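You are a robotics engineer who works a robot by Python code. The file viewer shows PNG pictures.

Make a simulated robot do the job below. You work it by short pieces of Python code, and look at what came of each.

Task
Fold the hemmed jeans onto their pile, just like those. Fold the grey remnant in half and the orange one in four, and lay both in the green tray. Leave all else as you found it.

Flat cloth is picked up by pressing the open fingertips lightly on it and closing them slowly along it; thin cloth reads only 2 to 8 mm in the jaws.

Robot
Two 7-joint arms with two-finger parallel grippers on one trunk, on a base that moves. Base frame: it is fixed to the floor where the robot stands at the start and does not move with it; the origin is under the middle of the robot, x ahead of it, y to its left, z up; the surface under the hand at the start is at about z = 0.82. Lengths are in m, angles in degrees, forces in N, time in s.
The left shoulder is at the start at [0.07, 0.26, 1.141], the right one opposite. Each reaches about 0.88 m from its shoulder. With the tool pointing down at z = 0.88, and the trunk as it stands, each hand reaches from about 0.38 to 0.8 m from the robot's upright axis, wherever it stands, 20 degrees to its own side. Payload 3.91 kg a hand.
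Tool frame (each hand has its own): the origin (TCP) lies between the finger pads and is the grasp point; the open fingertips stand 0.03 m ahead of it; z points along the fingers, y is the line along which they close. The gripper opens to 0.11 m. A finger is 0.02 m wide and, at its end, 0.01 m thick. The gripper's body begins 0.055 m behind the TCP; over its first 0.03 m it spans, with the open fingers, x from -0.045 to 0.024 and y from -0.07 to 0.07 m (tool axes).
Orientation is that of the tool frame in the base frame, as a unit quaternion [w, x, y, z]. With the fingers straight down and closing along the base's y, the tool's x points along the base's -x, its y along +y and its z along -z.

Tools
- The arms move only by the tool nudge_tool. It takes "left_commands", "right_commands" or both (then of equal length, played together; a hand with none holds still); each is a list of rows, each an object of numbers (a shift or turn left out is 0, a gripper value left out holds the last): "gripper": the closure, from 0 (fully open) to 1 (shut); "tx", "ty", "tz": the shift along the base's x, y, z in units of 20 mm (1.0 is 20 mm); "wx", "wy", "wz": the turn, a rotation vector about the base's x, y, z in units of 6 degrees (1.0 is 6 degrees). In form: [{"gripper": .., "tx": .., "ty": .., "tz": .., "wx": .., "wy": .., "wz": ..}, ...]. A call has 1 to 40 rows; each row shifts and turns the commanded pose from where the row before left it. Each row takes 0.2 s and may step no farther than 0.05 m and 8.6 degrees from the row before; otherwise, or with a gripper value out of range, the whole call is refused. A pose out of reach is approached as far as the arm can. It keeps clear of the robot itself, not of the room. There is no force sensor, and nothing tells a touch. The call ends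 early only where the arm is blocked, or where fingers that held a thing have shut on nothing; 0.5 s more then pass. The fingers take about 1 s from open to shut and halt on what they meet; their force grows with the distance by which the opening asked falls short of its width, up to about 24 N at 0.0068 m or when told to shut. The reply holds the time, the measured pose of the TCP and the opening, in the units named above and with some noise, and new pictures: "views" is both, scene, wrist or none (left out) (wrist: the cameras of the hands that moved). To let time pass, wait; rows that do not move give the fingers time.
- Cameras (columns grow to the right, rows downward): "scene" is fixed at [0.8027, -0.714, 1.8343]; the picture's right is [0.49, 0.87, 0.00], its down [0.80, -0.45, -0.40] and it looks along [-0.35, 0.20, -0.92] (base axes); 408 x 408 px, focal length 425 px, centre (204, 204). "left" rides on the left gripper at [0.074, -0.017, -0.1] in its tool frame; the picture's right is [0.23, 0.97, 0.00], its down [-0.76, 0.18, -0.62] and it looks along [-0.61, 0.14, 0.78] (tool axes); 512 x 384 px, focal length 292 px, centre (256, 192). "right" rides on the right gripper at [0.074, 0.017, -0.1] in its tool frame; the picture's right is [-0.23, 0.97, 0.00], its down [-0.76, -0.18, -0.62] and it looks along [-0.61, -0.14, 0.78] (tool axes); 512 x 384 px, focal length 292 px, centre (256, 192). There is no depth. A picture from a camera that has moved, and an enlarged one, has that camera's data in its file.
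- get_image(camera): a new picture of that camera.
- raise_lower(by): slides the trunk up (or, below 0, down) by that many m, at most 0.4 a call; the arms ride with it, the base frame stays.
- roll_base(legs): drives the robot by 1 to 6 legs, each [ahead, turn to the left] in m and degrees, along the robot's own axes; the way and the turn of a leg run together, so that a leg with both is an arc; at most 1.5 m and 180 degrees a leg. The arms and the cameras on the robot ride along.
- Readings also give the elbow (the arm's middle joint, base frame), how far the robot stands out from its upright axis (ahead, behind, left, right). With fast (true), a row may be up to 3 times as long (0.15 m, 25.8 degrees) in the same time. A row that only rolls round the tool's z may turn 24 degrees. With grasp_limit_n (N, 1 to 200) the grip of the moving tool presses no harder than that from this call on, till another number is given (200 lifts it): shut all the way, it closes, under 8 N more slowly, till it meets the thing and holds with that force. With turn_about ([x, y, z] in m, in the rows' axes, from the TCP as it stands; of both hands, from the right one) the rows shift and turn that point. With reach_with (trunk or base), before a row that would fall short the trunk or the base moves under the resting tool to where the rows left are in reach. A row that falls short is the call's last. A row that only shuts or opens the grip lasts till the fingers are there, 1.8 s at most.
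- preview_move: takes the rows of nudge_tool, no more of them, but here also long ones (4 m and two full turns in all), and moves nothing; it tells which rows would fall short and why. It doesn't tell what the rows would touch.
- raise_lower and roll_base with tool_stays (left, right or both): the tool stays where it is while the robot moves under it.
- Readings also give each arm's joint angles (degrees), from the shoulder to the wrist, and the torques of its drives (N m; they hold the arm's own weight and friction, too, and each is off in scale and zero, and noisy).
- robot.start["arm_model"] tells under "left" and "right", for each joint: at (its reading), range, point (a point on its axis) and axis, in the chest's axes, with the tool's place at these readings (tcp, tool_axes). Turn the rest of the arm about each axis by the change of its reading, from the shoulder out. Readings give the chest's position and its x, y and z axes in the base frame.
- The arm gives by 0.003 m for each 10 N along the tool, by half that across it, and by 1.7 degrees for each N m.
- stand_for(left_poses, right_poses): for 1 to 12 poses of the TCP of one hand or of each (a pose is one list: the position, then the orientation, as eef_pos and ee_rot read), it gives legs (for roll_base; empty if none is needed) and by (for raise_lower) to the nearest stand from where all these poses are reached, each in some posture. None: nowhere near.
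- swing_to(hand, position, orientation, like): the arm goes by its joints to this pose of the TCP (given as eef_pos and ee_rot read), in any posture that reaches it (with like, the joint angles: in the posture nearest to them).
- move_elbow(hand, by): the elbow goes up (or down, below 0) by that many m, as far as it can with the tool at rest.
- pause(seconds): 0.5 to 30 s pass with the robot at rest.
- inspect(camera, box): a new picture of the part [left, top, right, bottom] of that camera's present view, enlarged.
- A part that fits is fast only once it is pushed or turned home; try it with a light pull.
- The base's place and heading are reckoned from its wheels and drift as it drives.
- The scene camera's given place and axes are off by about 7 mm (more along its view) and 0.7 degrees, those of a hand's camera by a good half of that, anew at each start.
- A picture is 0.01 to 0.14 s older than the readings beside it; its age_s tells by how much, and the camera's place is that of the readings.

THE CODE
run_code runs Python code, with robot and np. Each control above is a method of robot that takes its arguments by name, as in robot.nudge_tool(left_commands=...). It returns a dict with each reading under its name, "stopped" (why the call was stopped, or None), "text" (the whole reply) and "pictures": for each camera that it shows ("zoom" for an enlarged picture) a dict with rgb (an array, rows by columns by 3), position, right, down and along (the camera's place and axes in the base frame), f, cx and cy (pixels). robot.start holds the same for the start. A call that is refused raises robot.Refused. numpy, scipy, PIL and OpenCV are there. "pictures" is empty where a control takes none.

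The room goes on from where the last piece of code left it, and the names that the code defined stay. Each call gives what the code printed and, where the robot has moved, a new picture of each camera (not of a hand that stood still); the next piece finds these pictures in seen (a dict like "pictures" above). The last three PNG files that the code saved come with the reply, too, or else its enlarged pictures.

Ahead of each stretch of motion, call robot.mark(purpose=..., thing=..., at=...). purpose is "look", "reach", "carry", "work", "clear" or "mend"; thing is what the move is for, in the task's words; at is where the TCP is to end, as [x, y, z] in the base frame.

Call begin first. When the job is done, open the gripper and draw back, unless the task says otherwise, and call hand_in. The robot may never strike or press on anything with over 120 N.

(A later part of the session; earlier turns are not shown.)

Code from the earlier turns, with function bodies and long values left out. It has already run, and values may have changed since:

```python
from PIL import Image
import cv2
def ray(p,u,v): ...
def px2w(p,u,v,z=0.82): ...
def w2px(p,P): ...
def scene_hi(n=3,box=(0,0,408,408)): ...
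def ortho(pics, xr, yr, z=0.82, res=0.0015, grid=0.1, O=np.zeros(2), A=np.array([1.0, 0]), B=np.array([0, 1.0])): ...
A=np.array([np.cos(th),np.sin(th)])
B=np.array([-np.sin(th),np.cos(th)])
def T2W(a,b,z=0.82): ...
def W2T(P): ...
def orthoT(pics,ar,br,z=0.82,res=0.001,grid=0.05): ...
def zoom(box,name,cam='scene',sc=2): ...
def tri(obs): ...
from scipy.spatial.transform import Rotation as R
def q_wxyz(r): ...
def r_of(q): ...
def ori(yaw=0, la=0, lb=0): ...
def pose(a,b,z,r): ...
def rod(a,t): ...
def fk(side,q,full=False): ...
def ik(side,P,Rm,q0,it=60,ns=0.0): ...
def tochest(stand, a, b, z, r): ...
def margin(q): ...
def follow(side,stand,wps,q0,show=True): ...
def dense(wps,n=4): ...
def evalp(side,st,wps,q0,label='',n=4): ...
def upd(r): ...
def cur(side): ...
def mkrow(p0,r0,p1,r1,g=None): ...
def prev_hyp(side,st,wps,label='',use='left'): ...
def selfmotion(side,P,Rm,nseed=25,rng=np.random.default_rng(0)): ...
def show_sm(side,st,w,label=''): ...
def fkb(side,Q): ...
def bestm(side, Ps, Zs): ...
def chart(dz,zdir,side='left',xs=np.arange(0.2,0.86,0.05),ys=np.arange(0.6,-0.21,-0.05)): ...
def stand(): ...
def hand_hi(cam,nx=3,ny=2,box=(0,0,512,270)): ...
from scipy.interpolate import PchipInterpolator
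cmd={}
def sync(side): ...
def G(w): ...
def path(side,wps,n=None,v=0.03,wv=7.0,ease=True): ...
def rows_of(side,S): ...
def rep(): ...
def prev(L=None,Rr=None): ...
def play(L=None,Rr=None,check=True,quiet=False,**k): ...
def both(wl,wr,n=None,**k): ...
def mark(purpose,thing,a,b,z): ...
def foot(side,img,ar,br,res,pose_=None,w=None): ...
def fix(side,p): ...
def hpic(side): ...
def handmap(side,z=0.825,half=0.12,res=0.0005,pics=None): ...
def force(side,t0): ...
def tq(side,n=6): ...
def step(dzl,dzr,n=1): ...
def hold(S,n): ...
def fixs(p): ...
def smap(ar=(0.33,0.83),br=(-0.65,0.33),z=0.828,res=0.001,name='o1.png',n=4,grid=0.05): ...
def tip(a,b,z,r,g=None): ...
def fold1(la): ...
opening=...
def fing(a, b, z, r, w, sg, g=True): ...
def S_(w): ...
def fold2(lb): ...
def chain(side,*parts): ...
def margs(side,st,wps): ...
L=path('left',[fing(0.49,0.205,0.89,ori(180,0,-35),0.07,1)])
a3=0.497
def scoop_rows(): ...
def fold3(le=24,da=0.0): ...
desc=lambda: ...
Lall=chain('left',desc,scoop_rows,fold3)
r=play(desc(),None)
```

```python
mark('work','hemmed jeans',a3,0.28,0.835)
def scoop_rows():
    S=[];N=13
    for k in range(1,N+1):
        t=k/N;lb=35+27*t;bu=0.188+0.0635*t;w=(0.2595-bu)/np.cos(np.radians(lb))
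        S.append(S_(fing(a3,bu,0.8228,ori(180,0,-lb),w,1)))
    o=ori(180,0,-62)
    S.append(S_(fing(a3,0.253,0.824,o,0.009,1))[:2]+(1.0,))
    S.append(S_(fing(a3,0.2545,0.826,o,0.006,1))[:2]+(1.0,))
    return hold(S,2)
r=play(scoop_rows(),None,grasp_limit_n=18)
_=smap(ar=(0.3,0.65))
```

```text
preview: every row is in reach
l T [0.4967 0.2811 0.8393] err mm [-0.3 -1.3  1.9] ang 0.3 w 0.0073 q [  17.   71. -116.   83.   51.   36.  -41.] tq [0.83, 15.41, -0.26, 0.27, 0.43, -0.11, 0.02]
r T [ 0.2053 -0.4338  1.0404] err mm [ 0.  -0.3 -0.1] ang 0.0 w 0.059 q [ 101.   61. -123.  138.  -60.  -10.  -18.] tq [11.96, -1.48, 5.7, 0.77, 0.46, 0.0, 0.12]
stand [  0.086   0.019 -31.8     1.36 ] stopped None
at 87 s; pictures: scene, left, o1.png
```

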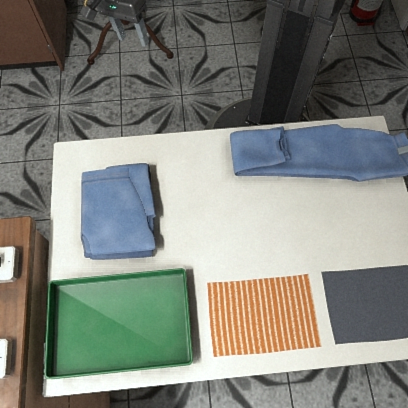

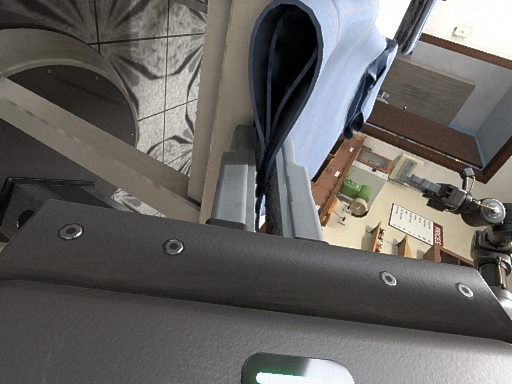

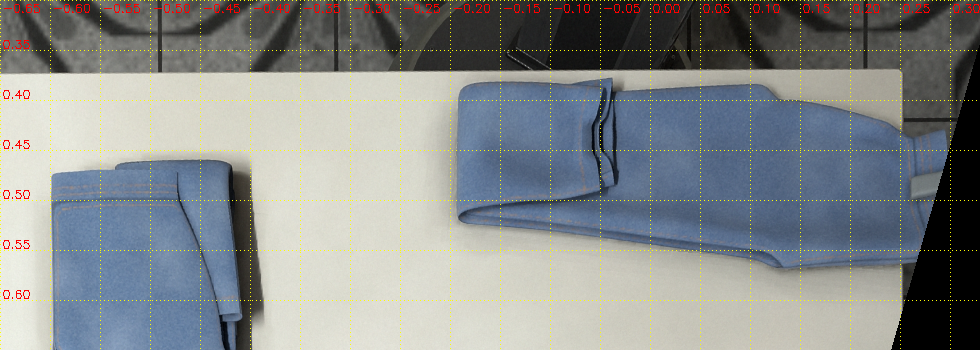

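```python
mark('work','hemmed jeans',0.503,-0.15,0.885)
L=path('left',[tip(a3,0.237,0.878,ori(180,0,-56)),tip(a3,0.19,0.935,ori(180,0,-45)),tip(0.499,0.12,0.972,ori(180,0,-30)),tip(0.5,0.045,0.982,ori(180,0,-12)),tip(0.501,-0.03,0.966,ori(180,0,5)),tip(0.502,-0.092,0.925,ori(180,0,20)),tip(0.503,-0.128,0.878,ori(180,0,28))],n=32)
r=play(L,None)
_=smap(ar=(0.3,0.65));p=zoom([210,95,330,215],'z1.png')
```

```text
preview: every row is in reach
l T [ 0.5031 -0.1427  0.904 ] err mm [ 0.1 -0.6 -0.5] ang 0.2 w 0.0068 q [  83.  -14. -134.   70.  -73.   21.   26.] tq [20.99, -2.38, 5.61, -0.08, -0.79, 0.21, 0.09]
r T [ 0.2055 -0.4339  1.0403] err mm [ 0.2 -0.5 -0.2] ang 0.1 w 0.059 q [ 102.   61. -122.  138.  -61.  -10.  -18.] tq [12.21, -0.87, 6.02, 0.95, 0.49, 0.09, 0.1]
stand [  0.086   0.019 -31.8     1.357] stopped None
at 95 s; pictures: scene, left, o1.png, z1.png
```

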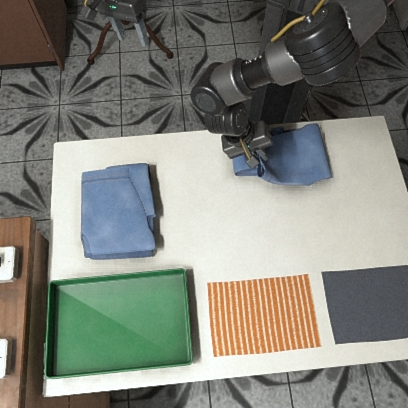

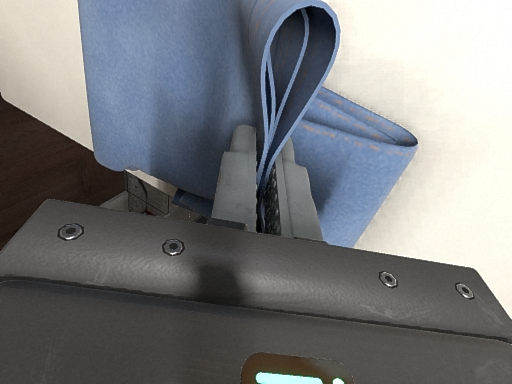

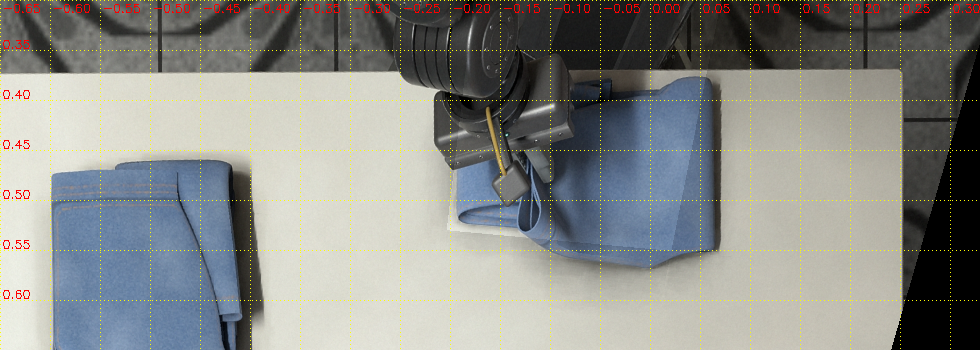

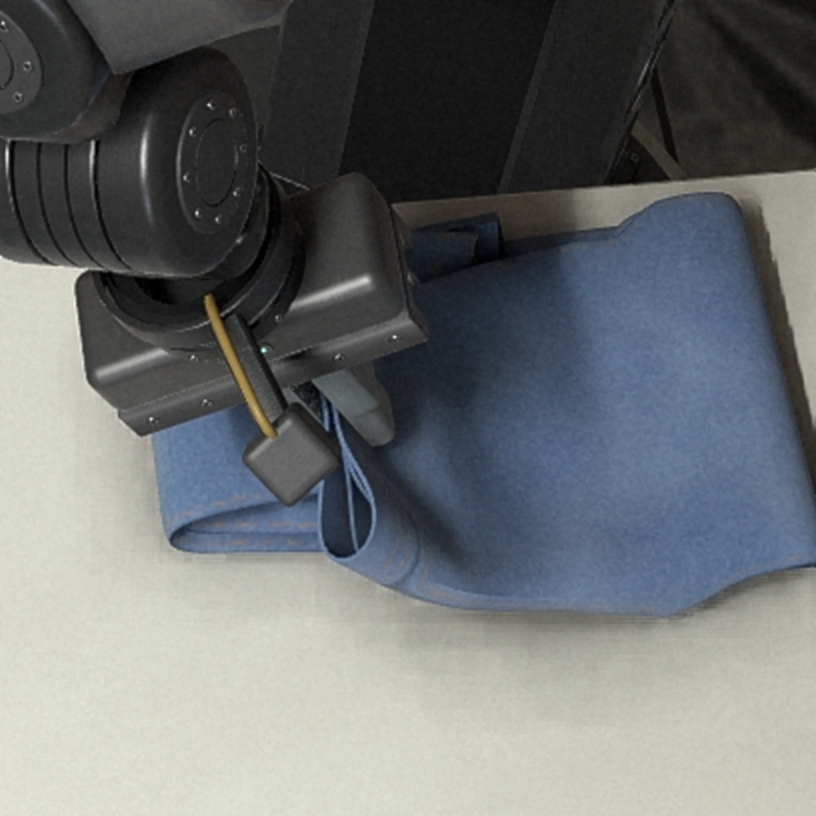

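```python
w=0.035
L=chain('left',lambda:path('left',[tip(0.504,-0.146,0.856,ori(180,0,28))],n=4),lambda:opening('left',w,0.007,3),
  lambda:path('left',[fing(0.504,-0.150,0.864,ori(180,0,14),w,-1),fing(0.503,-0.178,0.868,ori(180,0,2),w,-1),fing(0.50,-0.165,0.915,ori(180,0,-8),w,-1),tip(0.475,0.04,0.93,ori(180,0,-35),G(0.07))],n=22))
r=play(L[:4],None,quiet=True)
mark('clear','hemmed jeans',0.475,0.055,0.955)
r=play(L[4:],None,grasp_limit_n=200)
_=smap(ar=(0.3,0.65));p=zoom([220,105,330,215],'z1.png')
```

```text
preview: every row is in reach
preview: every row is in reach
l T [0.4754 0.0564 0.9543] err mm [ 0.4 -0.8 -0.3] ang 0.4 w 0.071 q [  64.   66. -121.  137.   -8.  -36.  -30.] tq [9.98, 3.26, 5.57, 5.53, 0.97, 0.38, 0.09]
r T [ 0.2056 -0.4338  1.0402] err mm [ 0.4 -0.4 -0.3] ang 0.1 w 0.059 q [ 101.   61. -123.  138.  -60.  -10.  -18.] tq [12.65, -1.85, 5.77, 1.02, 0.43, 0.05, 0.09]
stand [  0.086   0.019 -31.8     1.36 ] stopped None
at 102 s; pictures: scene, left, o1.png, z1.png
```

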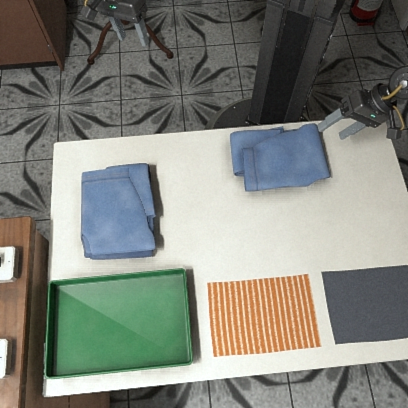

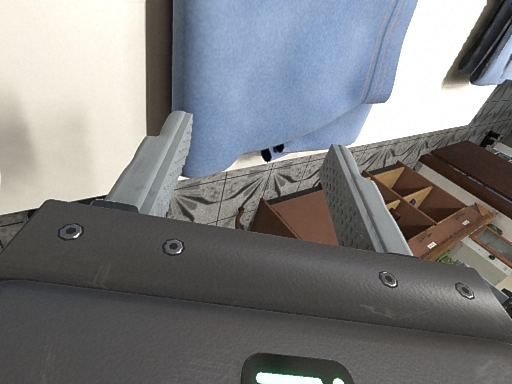

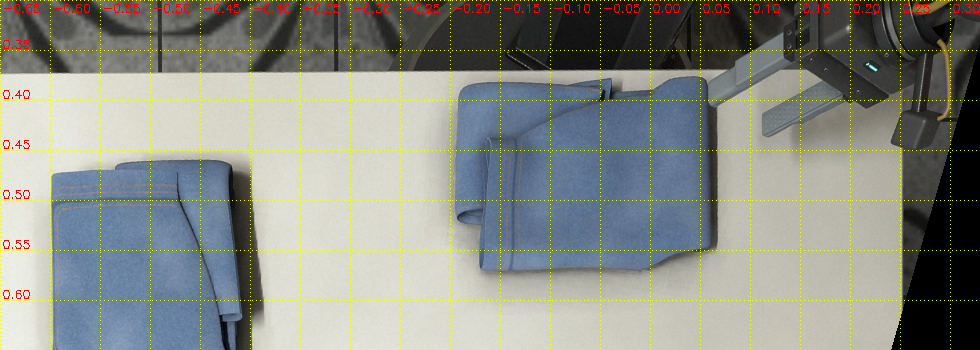

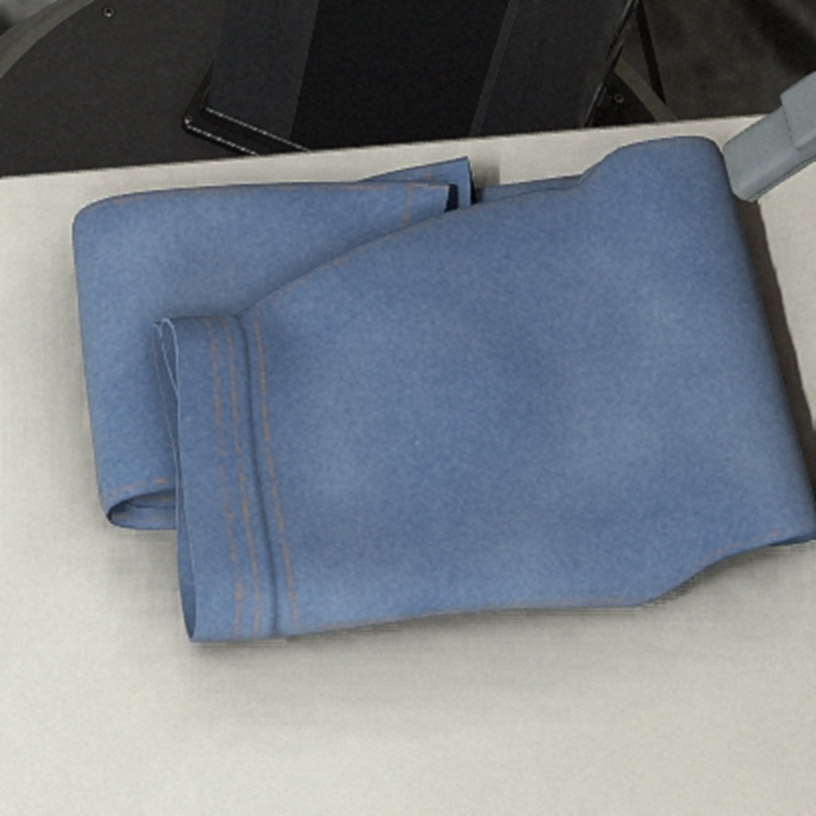

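```python
mark('reach','hemmed jeans',0.477,-0.205,0.87)
oR=ori(180,0,45);oL=ori(180,0,-45);ag=0.477;wg=0.06
L,Rr=both([fing(ag,0.078,0.87,oL,wg,-1),fing(ag,0.075,0.832,oL,wg,-1)],[fing(0.42,-0.27,0.93,ori(170,0,35),wg,1),fing(ag,-0.208,0.865,oR,wg,1),fing(ag,-0.204,0.832,oR,wg,1)],v=0.035)
r=play(L,Rr)
_=smap(ar=(0.3,0.65))
```

```text
preview: every row is in reach
l T [0.4774 0.0748 0.8736] err mm [ 0.4 -0.2 -0.8] ang 0.3 w 0.0598 q [  46.   64. -122.  120.   17.  -17.  -49.] tq [7.26, 6.62, 4.24, 5.83, 1.2, 0.76, 0.09]
r T [ 0.477  -0.2041  0.8739] err mm [ 0.  -0.1 -0.5] ang 0.1 w 0.059 q [  69.    9. -116.   69.  -32.   29.  -56.] tq [21.13, 0.19, 6.99, 1.35, 0.83, 0.5, 0.18]
stand [  0.086   0.019 -31.8     1.361] stopped None
at 105 s; pictures: scene, right, left, o1.png
```

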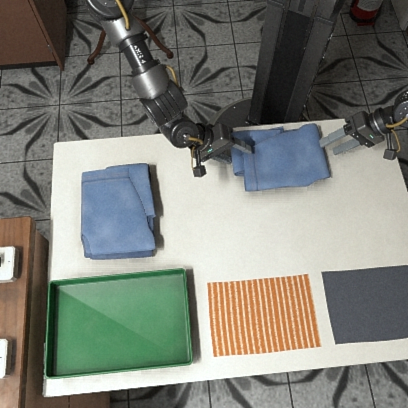

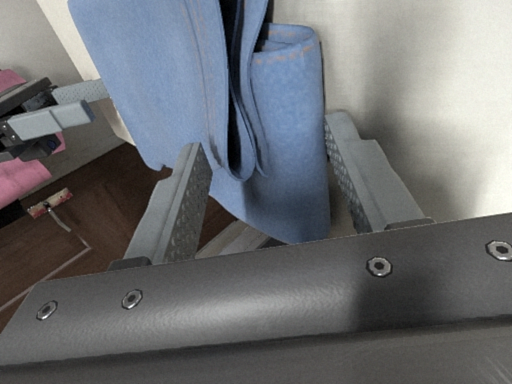

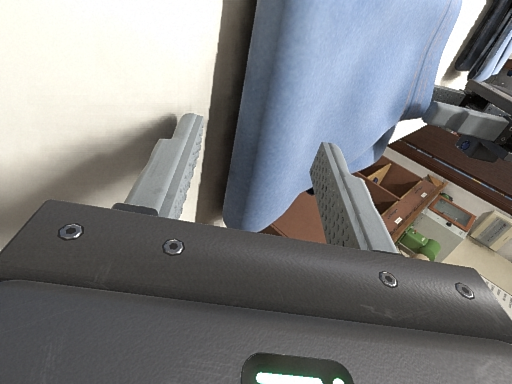

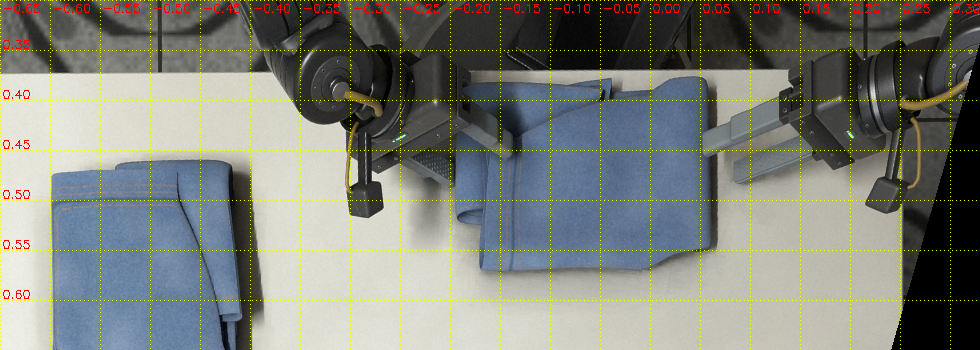

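```python
def side_view(side,a,br,zr,res=0.0002):
    pic=hpic(side);bs=np.arange(br[0],br[1],res);zs=np.arange(zr[1],zr[0],-res);Z,Bb=np.meshgrid(zs,bs,indexing='ij')
    P=np.stack([a*A[0]+Bb*B[0],a*A[1]+Bb*B[1],Z],-1);uv=w2px(pic,P).astype(np.float32)
    img=cv2.remap(np.ascontiguousarray(pic['rgb']),uv[...,0]-.5,uv[...,1]-.5,cv2.INTER_CUBIC)
    for z in np.arange(np.ceil(zr[0]/.01)*.01,zr[1],.01):
        r_=min(img.shape[0]-1,int((zr[1]-z)/res));img[r_,::4]=(255,255,0);cv2.putText(img,'%.2f'%z,(2,r_-2),0,0.4,(255,0,0),1)
    for b in np.arange(np.ceil(br[0]/.01)*.01,br[1],.01):
        c=min(img.shape[1]-1,int((b-br[0])/res));img[::4,c]=(255,255,0);cv2.putText(img,'%.2f'%b,(c+2,12),0,0.4,(255,0,0),1)
    return img[:int((zr[1]-zr[0])/res)-1]
def sv(name='o2.png'):
    Image.fromarray(np.hstack([side_view('right',ag+0.01,(-0.23,-0.12),(0.81,0.89)),side_view('left',ag+0.01,(-0.01,0.10),(0.81,0.89))])).save(name)
L,Rr=both([fing(ag,0.069,0.8245,oL,wg,-1)],[fing(ag,-0.203,0.8245,oR,wg,1)],n=3)
r=play(L,Rr);sv()
```

```text
preview: every row is in reach
l T [0.4773 0.0718 0.8698] err mm [0.3 2.8 2.9] ang 0.7 w 0.059 q [  46.   64. -121.  119.   17.  -17.  -48.] tq [6.9, 4.57, 3.66, 4.77, 0.4, 0.46, 0.15]
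r T [ 0.4774 -0.204   0.8696] err mm [ 0.4 -1.   2.7] ang 0.5 w 0.0585 q [  69.    9. -116.   68.  -31.   29.  -56.] tq [17.9, -0.82, 4.68, 1.62, 0.42, 0.2, 0.19]
stand [  0.086   0.019 -31.8     1.361] stopped None
at 106 s; pictures: scene, right, left, o2.png
```

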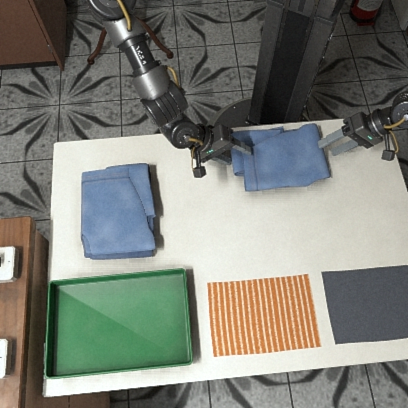

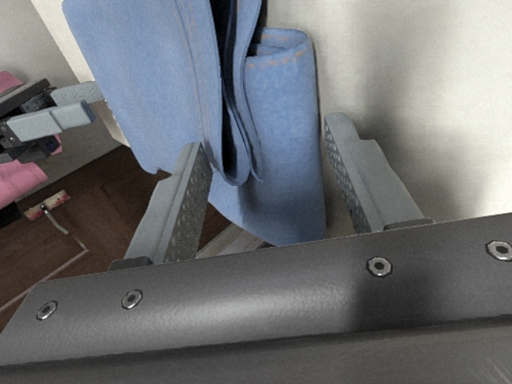

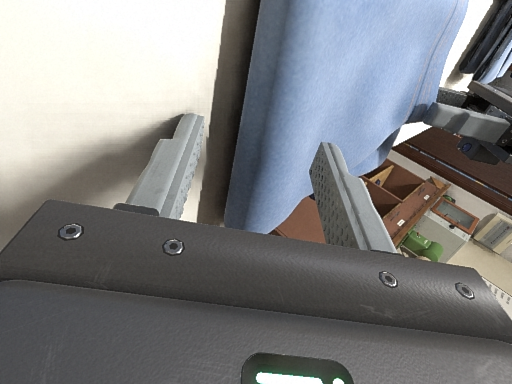

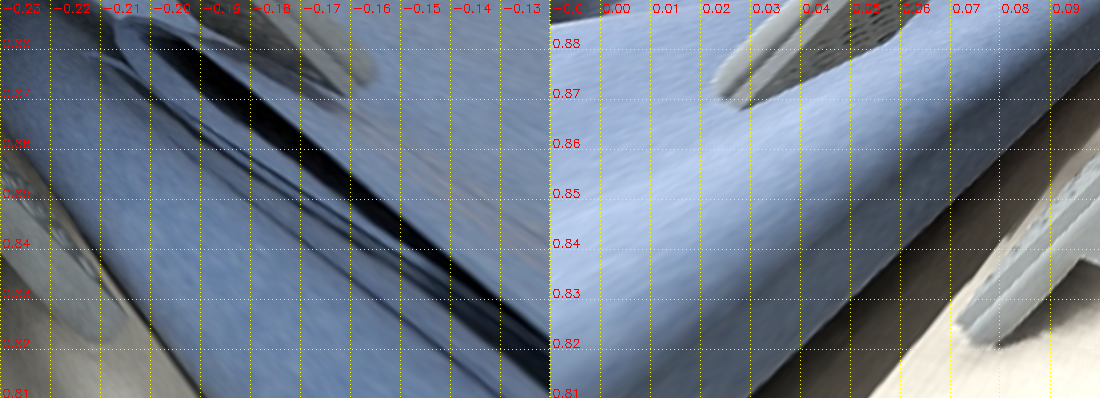

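```python
mark('work','hemmed jeans',ag,-0.17,0.86)
L,Rr=both([fing(ag,0.055,0.8268,oL,wg,-1),fing(ag,0.041,0.8272,oL,wg,-1),fing(ag,0.034,0.835,oL,wg,-1)],
          [fing(ag,-0.2015,0.8268,oR,wg,1),fing(ag,-0.193,0.8272,oR,wg,1),fing(ag,-0.186,0.835,oR,wg,1)],n=8)
r=play(L,Rr);sv()
```

```text
preview: every row is in reach
l T [0.4772 0.0333 0.8766] err mm [ 0.2 -0.7 -0.8] ang 0.2 w 0.0598 q [  48.   60. -119.  120.   14.  -22.  -46.] tq [8.9, 6.39, 4.72, 6.29, 1.25, 0.74, 0.0]
r T [ 0.4776 -0.1869  0.8778] err mm [ 0.6 -0.9  0.4] ang 0.1 w 0.0593 q [  69.    8. -115.   71.  -32.   27.  -54.] tq [20.46, -1.15, 6.77, 1.47, 0.91, 0.78, 0.12]
stand [  0.086   0.019 -31.8     1.361] stopped None
at 108 s; pictures: scene, right, left, o2.png
```

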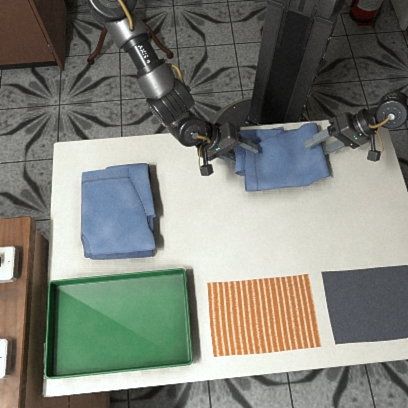

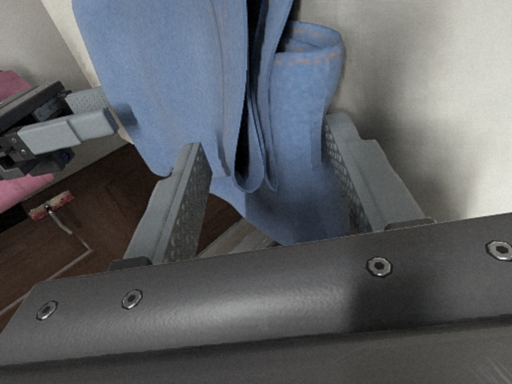

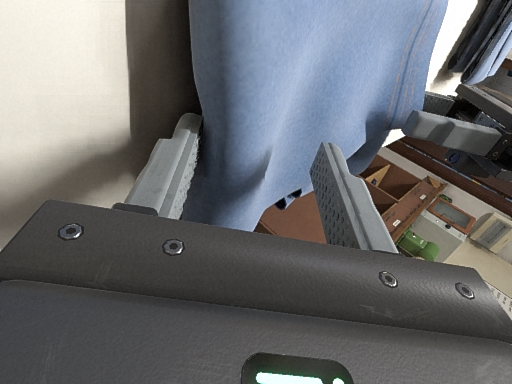

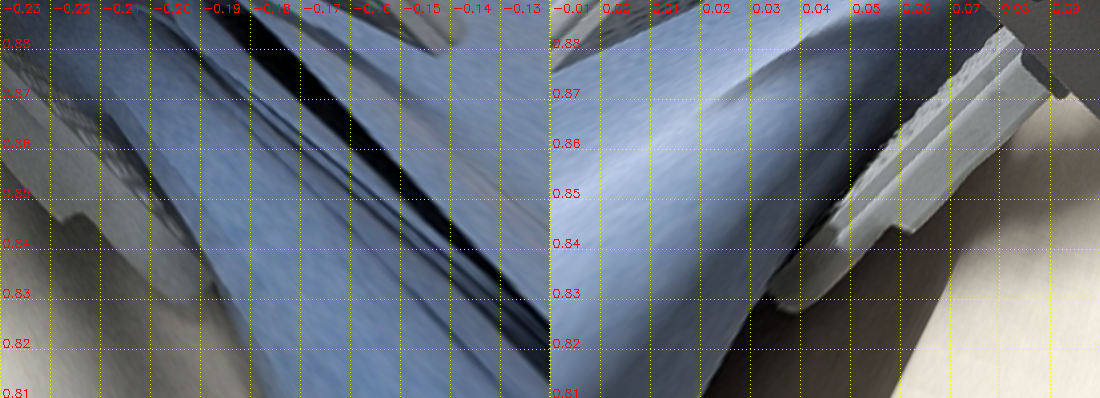

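```python
p=zoom([200,0,440,180],'z2.png','right',sc=2);p=zoom([100,40,340,220],'z3.png','left',sc=2);p=zoom([220,105,340,225],'z1.png')
```

```text
at 108 s; pictures: z2.png, z3.png, z1.png
```

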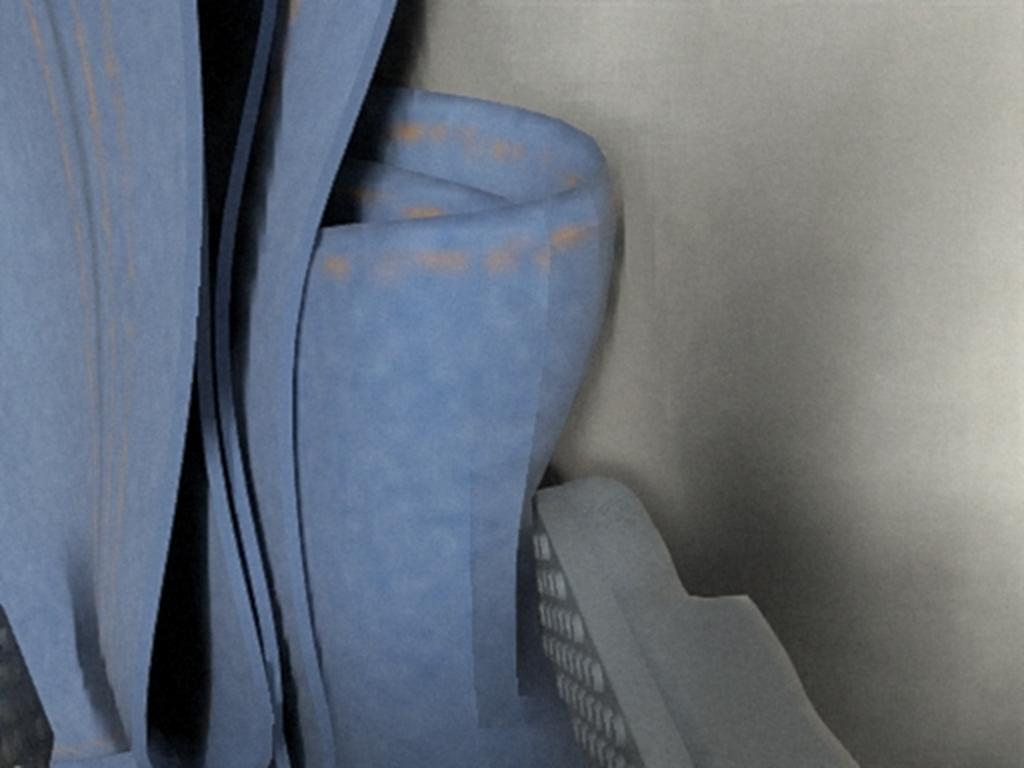

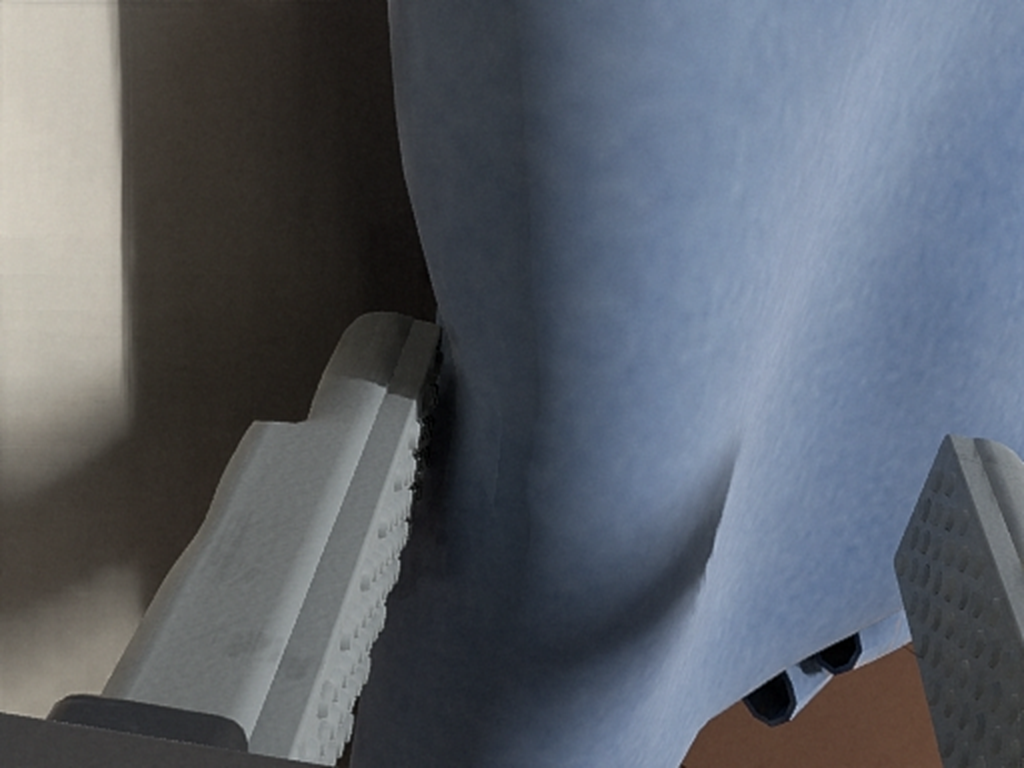

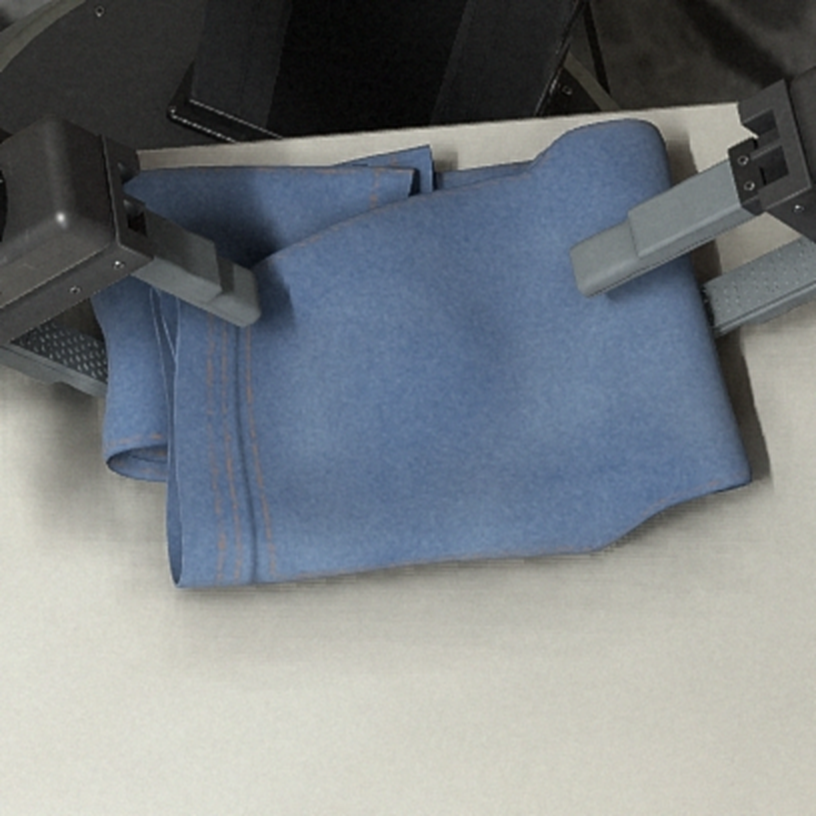

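```python
oR=ori(180,0,56);oL=ori(180,0,-56)
L,Rr=both([fing(ag,0.027,0.840,ori(180,0,-51),wg,-1),fing(ag,0.015,0.839,oL,wg,-1)],
          [fing(ag,-0.183,0.845,ori(180,0,51),wg,1),fing(ag,-0.172,0.846,oR,wg,1)],n=7)
r=play(L,Rr)
p=zoom([200,0,440,180],'z2.png','right',sc=2);p=zoom([100,40,340,220],'z3.png','left',sc=2);p=zoom([220,105,340,225],'z1.png')
```

```text
preview: every row is in reach
l T [0.4777 0.0229 0.8796] err mm [ 0.7 -0.2 -1. ] ang 0.3 w 0.0598 q [  43.   59. -119.  116.   25.  -10.  -50.] tq [8.57, 6.45, 4.96, 6.79, 1.39, 0.76, -0.06]
r T [ 0.4776 -0.1808  0.8873] err mm [ 0.6 -0.7 -0.3] ang 0.2 w 0.059 q [  66.   10. -113.   67.  -29.   38.  -57.] tq [20.15, -1.44, 6.3, 1.57, 1.16, 0.76, 0.1]
stand [  0.086   0.019 -31.8     1.36 ] stopped None
at 110 s; pictures: scene, right, left, z2.png, z3.png, z1.png
```

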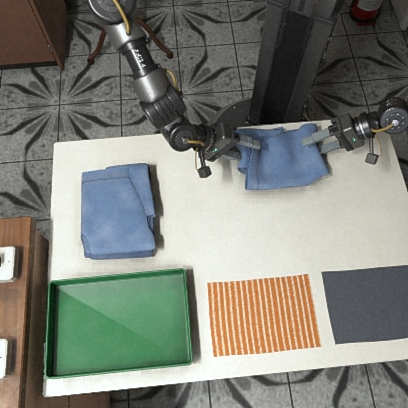

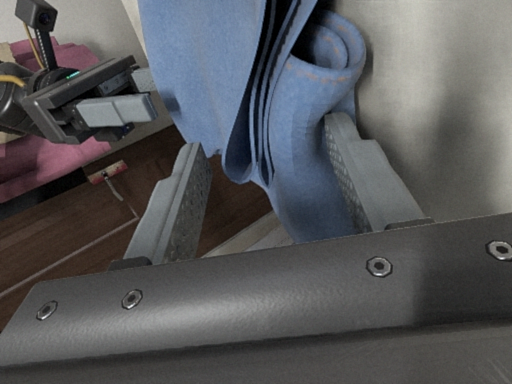

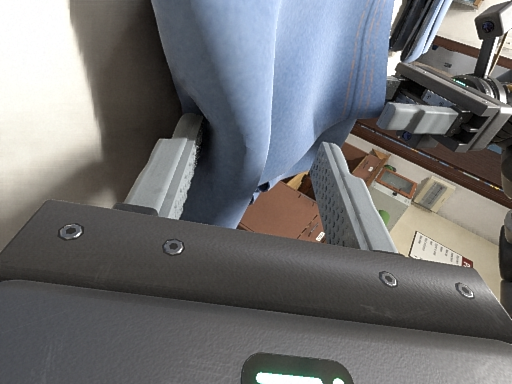

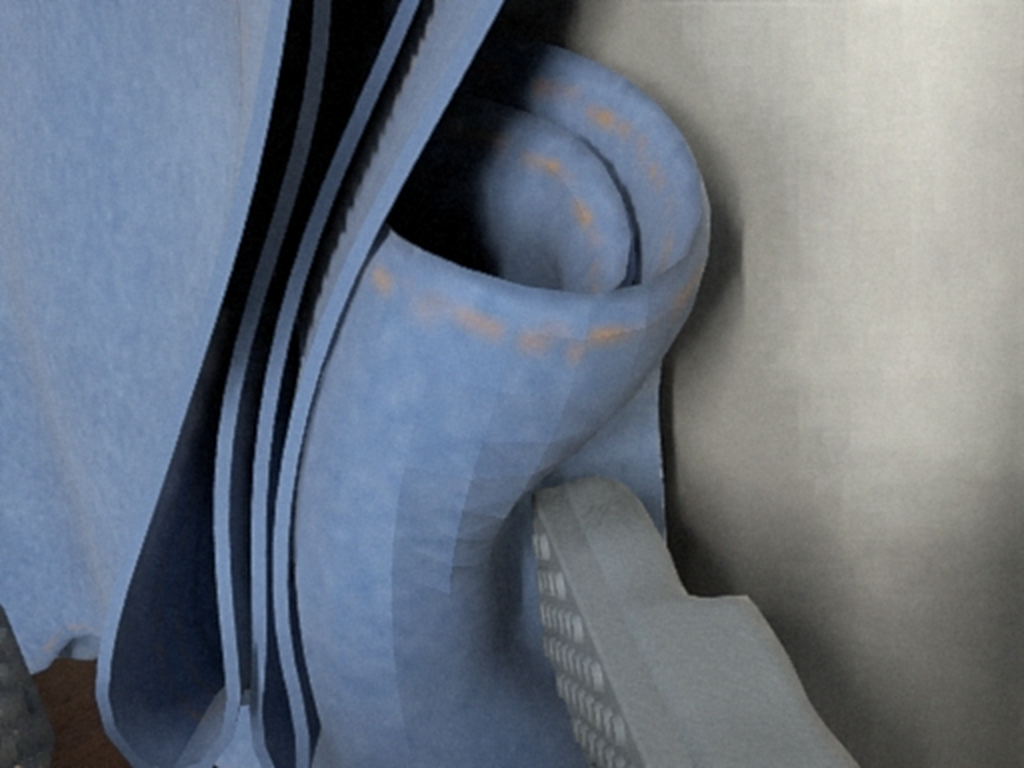

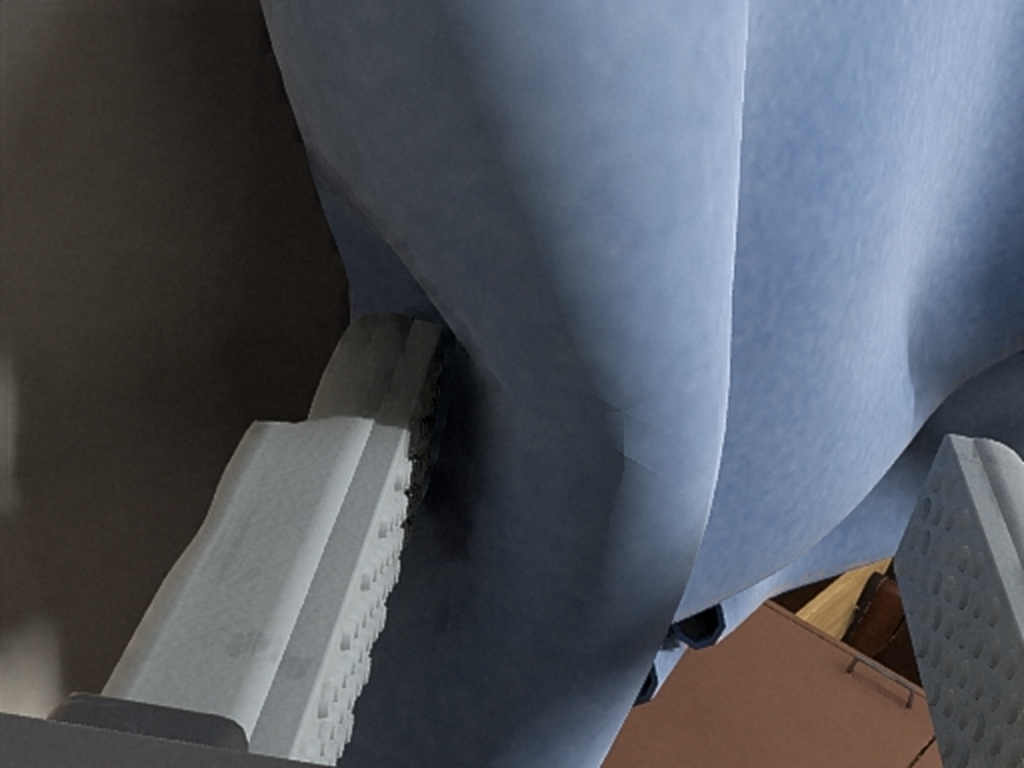

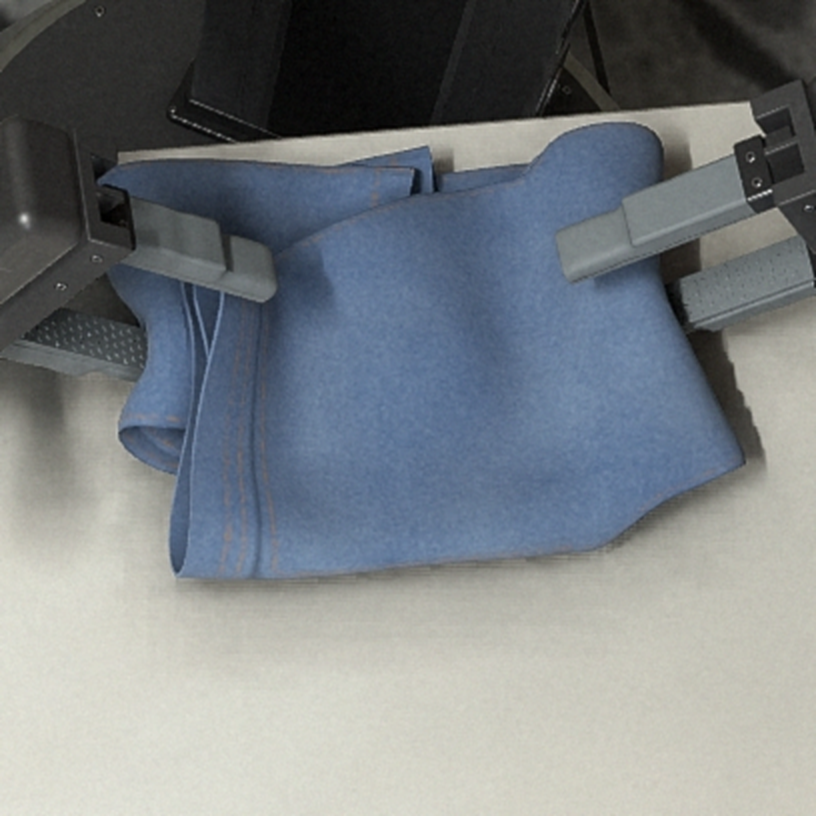

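```python
for z in (0.865,0.875): print(W2T(px2w(fixs(p),205/2,330/2,z)).round(3),W2T(px2w(fixs(p),222/2,330/2,z)).round(3))
L=[];Rr=[];N=10
for k in range(1,N+1):
    t=k/N;w=0.06*(1-t);we=max(w,0.012)
    Rr.append(S_(fing(ag,-0.172+0.015*t,0.846+0.004*t,ori(180,0,56-6*t),we,1))[:2]+(G(w),))
    L.append(S_(fing(ag,0.015-0.015*t,0.839+0.008*t,ori(180,0,-56+2*t),max(w,0.01),-1))[:2]+(G(w),))
r=play(hold(L,2),hold(Rr,2),grasp_limit_n=18)
p2=zoom([160,0,440,210],'z2.png','right',sc=2);p3=zoom([100,10,380,220],'z3.png','left',sc=2);p=zoom([220,105,340,225],'z1.png')
```

```text
[ 0.478 -0.15   0.865] [ 0.479 -0.143  0.865]
[ 0.484 -0.151  0.875] [ 0.484 -0.145  0.875]
preview: every row is in reach
l T [0.477  0.0215 0.8679] err mm [ 0.   0.2 -0.8] ang 0.2 w 0.0114 q [  43.   57. -119.  114.   24.  -12.  -50.] tq [8.22, 5.8, 5.06, 5.93, 1.38, 0.77, 0.05]
r T [ 0.4771 -0.1764  0.8739] err mm [ 0.1 -0.3  0. ] ang 0.4 w 0.0148 q [  66.    8. -114.   68.  -30.   32.  -56.] tq [19.38, -1.57, 6.97, 1.79, 0.96, 0.79, 0.07]
stand [  0.086   0.019 -31.8     1.36 ] stopped None
at 113 s; pictures: scene, right, left, z2.png, z3.png, z1.png
```

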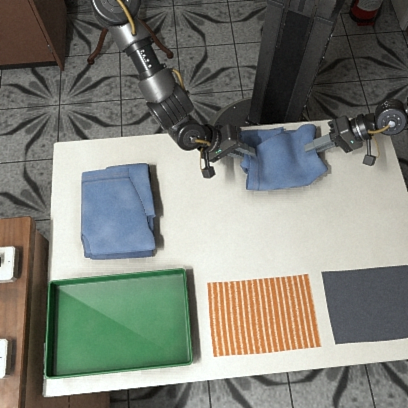

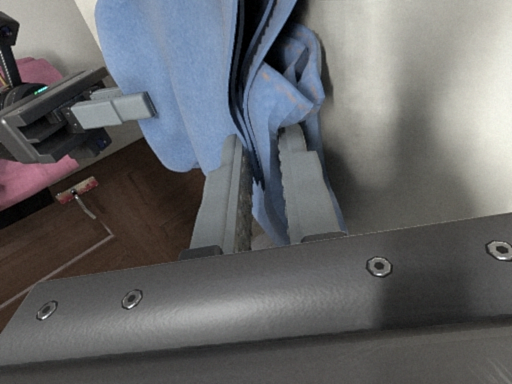

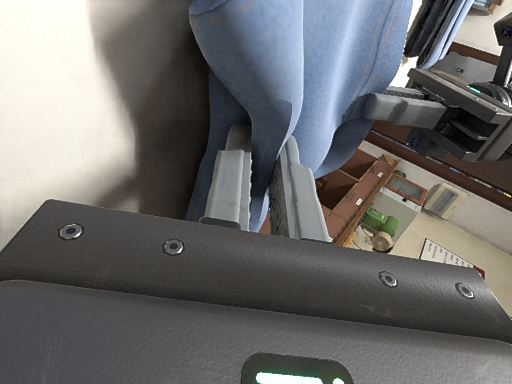

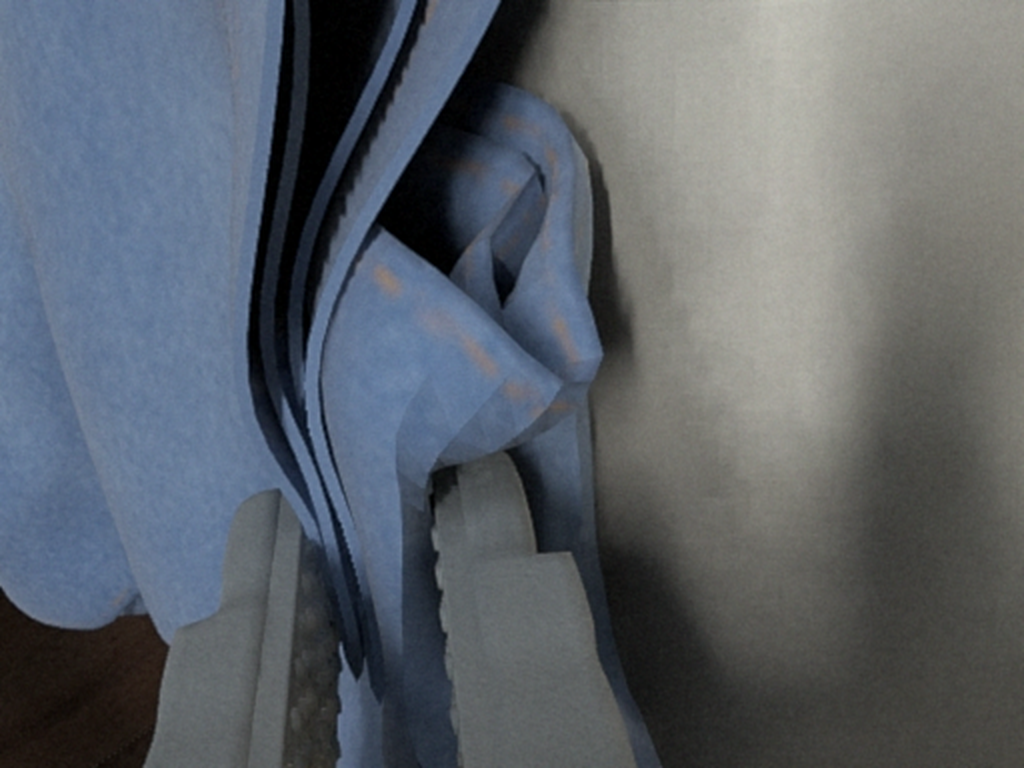

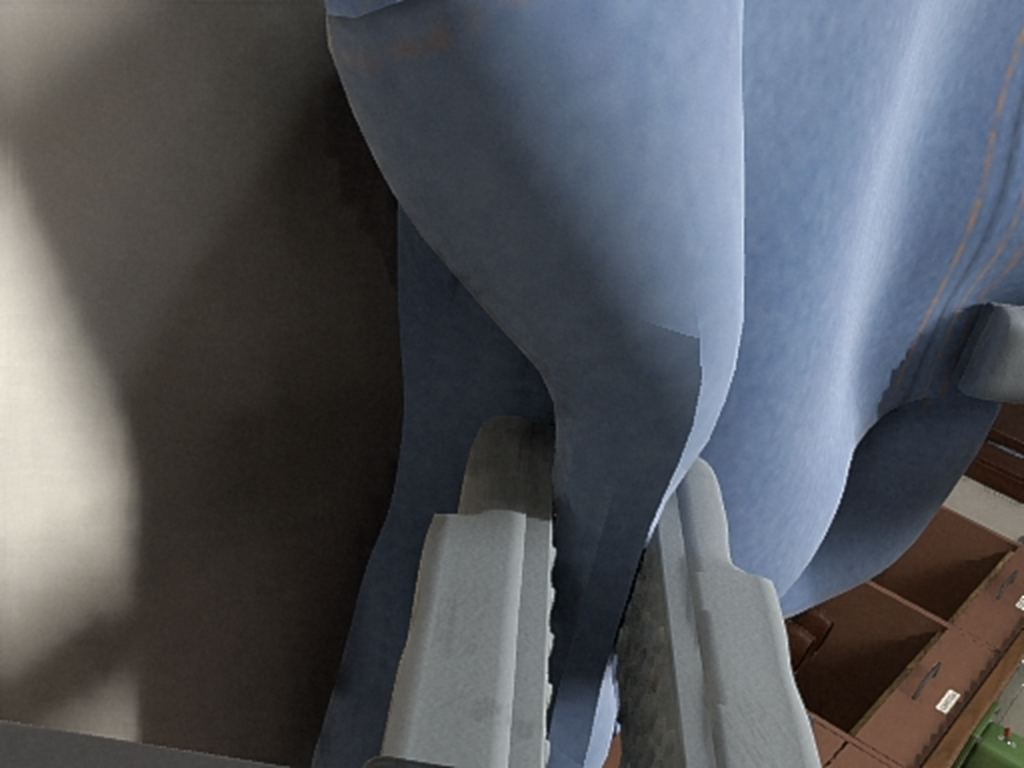

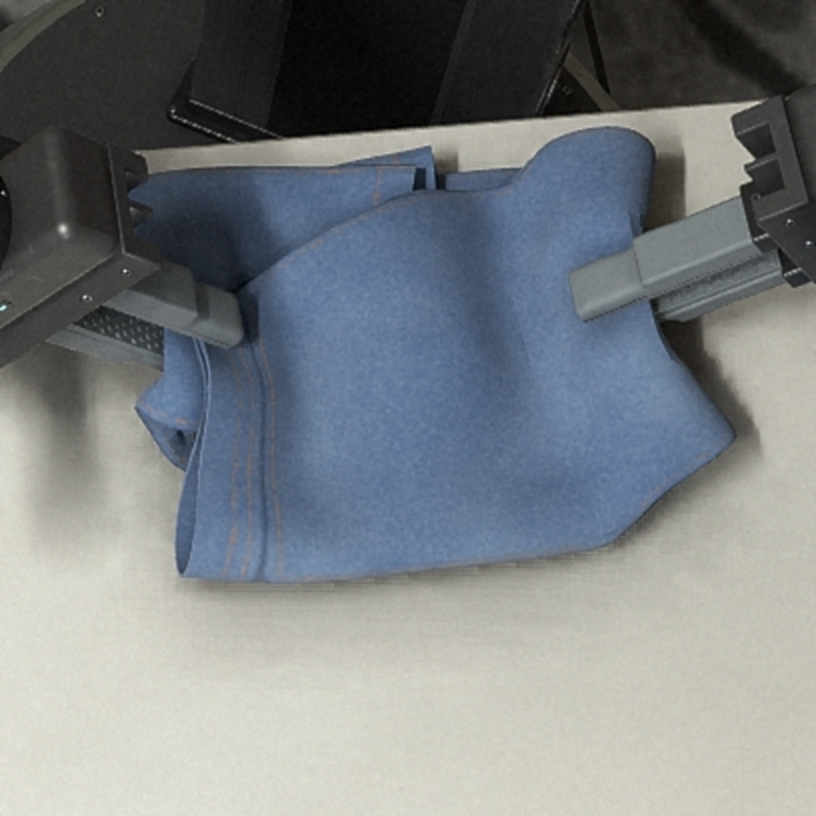

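```python
def pair(ca,cb,z,psi,span,lean,gl=None,gr=None,zl=None):
    # psi: turn of the bundle about z from its pick-up direction; span: distance between the fingertips
    Rz=R.from_euler('z',psi,degrees=True);u=Rz.apply([0,1,0])
    return (tip(ca+u[0]*span/2,cb+u[1]*span/2,z if zl is None else zl,Rz*ori(180,0,-lean),gl),tip(ca-u[0]*span/2,cb-u[1]*span/2,z,Rz*ori(180,0,lean),gr))
def pairs(ps,**k): return both([p_[0] for p_ in ps],[p_[1] for p_ in ps],**k)
for s in('left','right'):
    p_,r_,g_=cmd[s];print(s,W2T(p_+r_.apply([0,0,0.03])).round(4))
st2=(0.25,-0.17,-66,1.36)
for z in(0.975,0.89):
    l_,r_=pair(0.596,-0.493,z,-90,0.158,48);print(margs('left',st2,[l_]),margs('right',st2,[r_]))
l_,r_=pair(0.596,-0.493,0.92,-90,0.30,45);print(margs('left',st2,[l_]),margs('right',st2,[r_]))
st1=stand()
rel=R.from_euler('z',st1[2]-st2[2],degrees=True).apply([0.596-st2[0],-0.493-st2[1],0]);c1=(st1[0]+rel[0],st1[1]+rel[1]);psi1=-90+st1[2]-st2[2];print(c1,psi1)
ps=[pair(0.479,-0.078,0.90,0,0.153,51),pair(0.50,-0.074,0.955,-10,0.157,50),pair(0.53,-0.066,0.975,-32,0.158,49),pair(c1[0],c1[1],0.975,psi1,0.158,48)]
L,Rr=pairs(ps,n=26)
prev(L,Rr)
```

```text
left [ 0.477  -0.0029  0.851 ]
right [ 0.477  -0.1531  0.8546]
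[34] [30]
[36] [40]
[27] [27]
(np.float64(0.5537341820819643), np.float64(-0.053690038349187404)) -55.8
preview: every row is in reach
at 114 s; pictures: scene
```

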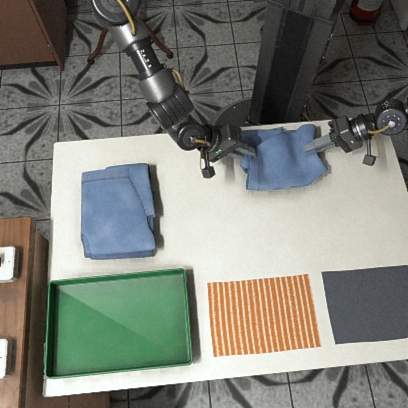

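```python
def easet(n):
    t=np.arange(1,n+1)/n;tt=np.linspace(0,1,401);vv=np.clip(np.minimum(tt,1-tt)/0.18+0.15,0,1);cc=np.cumsum(vv);cc=(cc-cc[0])/(cc[-1]-cc[0]);return np.interp(t,tt,cc)
def pairpath(keys,n):
    K=np.array(keys,float);d=np.maximum(np.linalg.norm(np.diff(K[:,:3],axis=0),axis=1),np.abs(np.diff(K[:,3]))*0.002)+np.abs(np.diff(K[:,4]))/2+1e-4
    s=np.r_[0,np.cumsum(d)];f=PchipInterpolator(s,K);L=[];Rr=[]
    for u in easet(n)*s[-1]:
        l_,r_=pair(*f(u));L.append((T2W(*l_[:3]),l_[3],cmd['left'][2]));Rr.append((T2W(*r_[:3]),r_[3],cmd['right'][2]))
    return L,Rr
keys=[(0.477,-0.078,0.853,0,0.1502,52),(0.479,-0.078,0.90,0,0.153,51),(0.50,-0.074,0.955,-10,0.156,50),(0.53,-0.064,0.975,-32,0.157,49),(c1[0],c1[1],0.975,psi1,0.157,48)]
L,Rr=pairpath(keys,26)
mark('carry','hemmed jeans',0.50,-0.493,0.91)
r=play(L[:12],Rr[:12])
p=zoom([210,95,350,235],'z1.png')
```

```text
preview: every row is in reach
l T [0.5029 0.024  0.9607] err mm [ 0.6 -0.6 -0.9] ang 0.4 w 0.0114 q [  61.   67. -119.  128.    3.  -14.  -41.] tq [10.1, 4.58, 6.55, 6.22, 1.45, 0.61, 0.01]
r T [ 0.4821 -0.1762  0.9619] err mm [ 0.3 -0.3  0.3] ang 0.1 w 0.0148 q [  73.   15. -108.   86.  -31.   22.  -44.] tq [20.94, 0.28, 8.48, 1.67, 1.42, 0.74, 0.12]
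stand [  0.086   0.019 -31.8     1.359] stopped None
at 117 s; pictures: scene, right, left, z1.png
```

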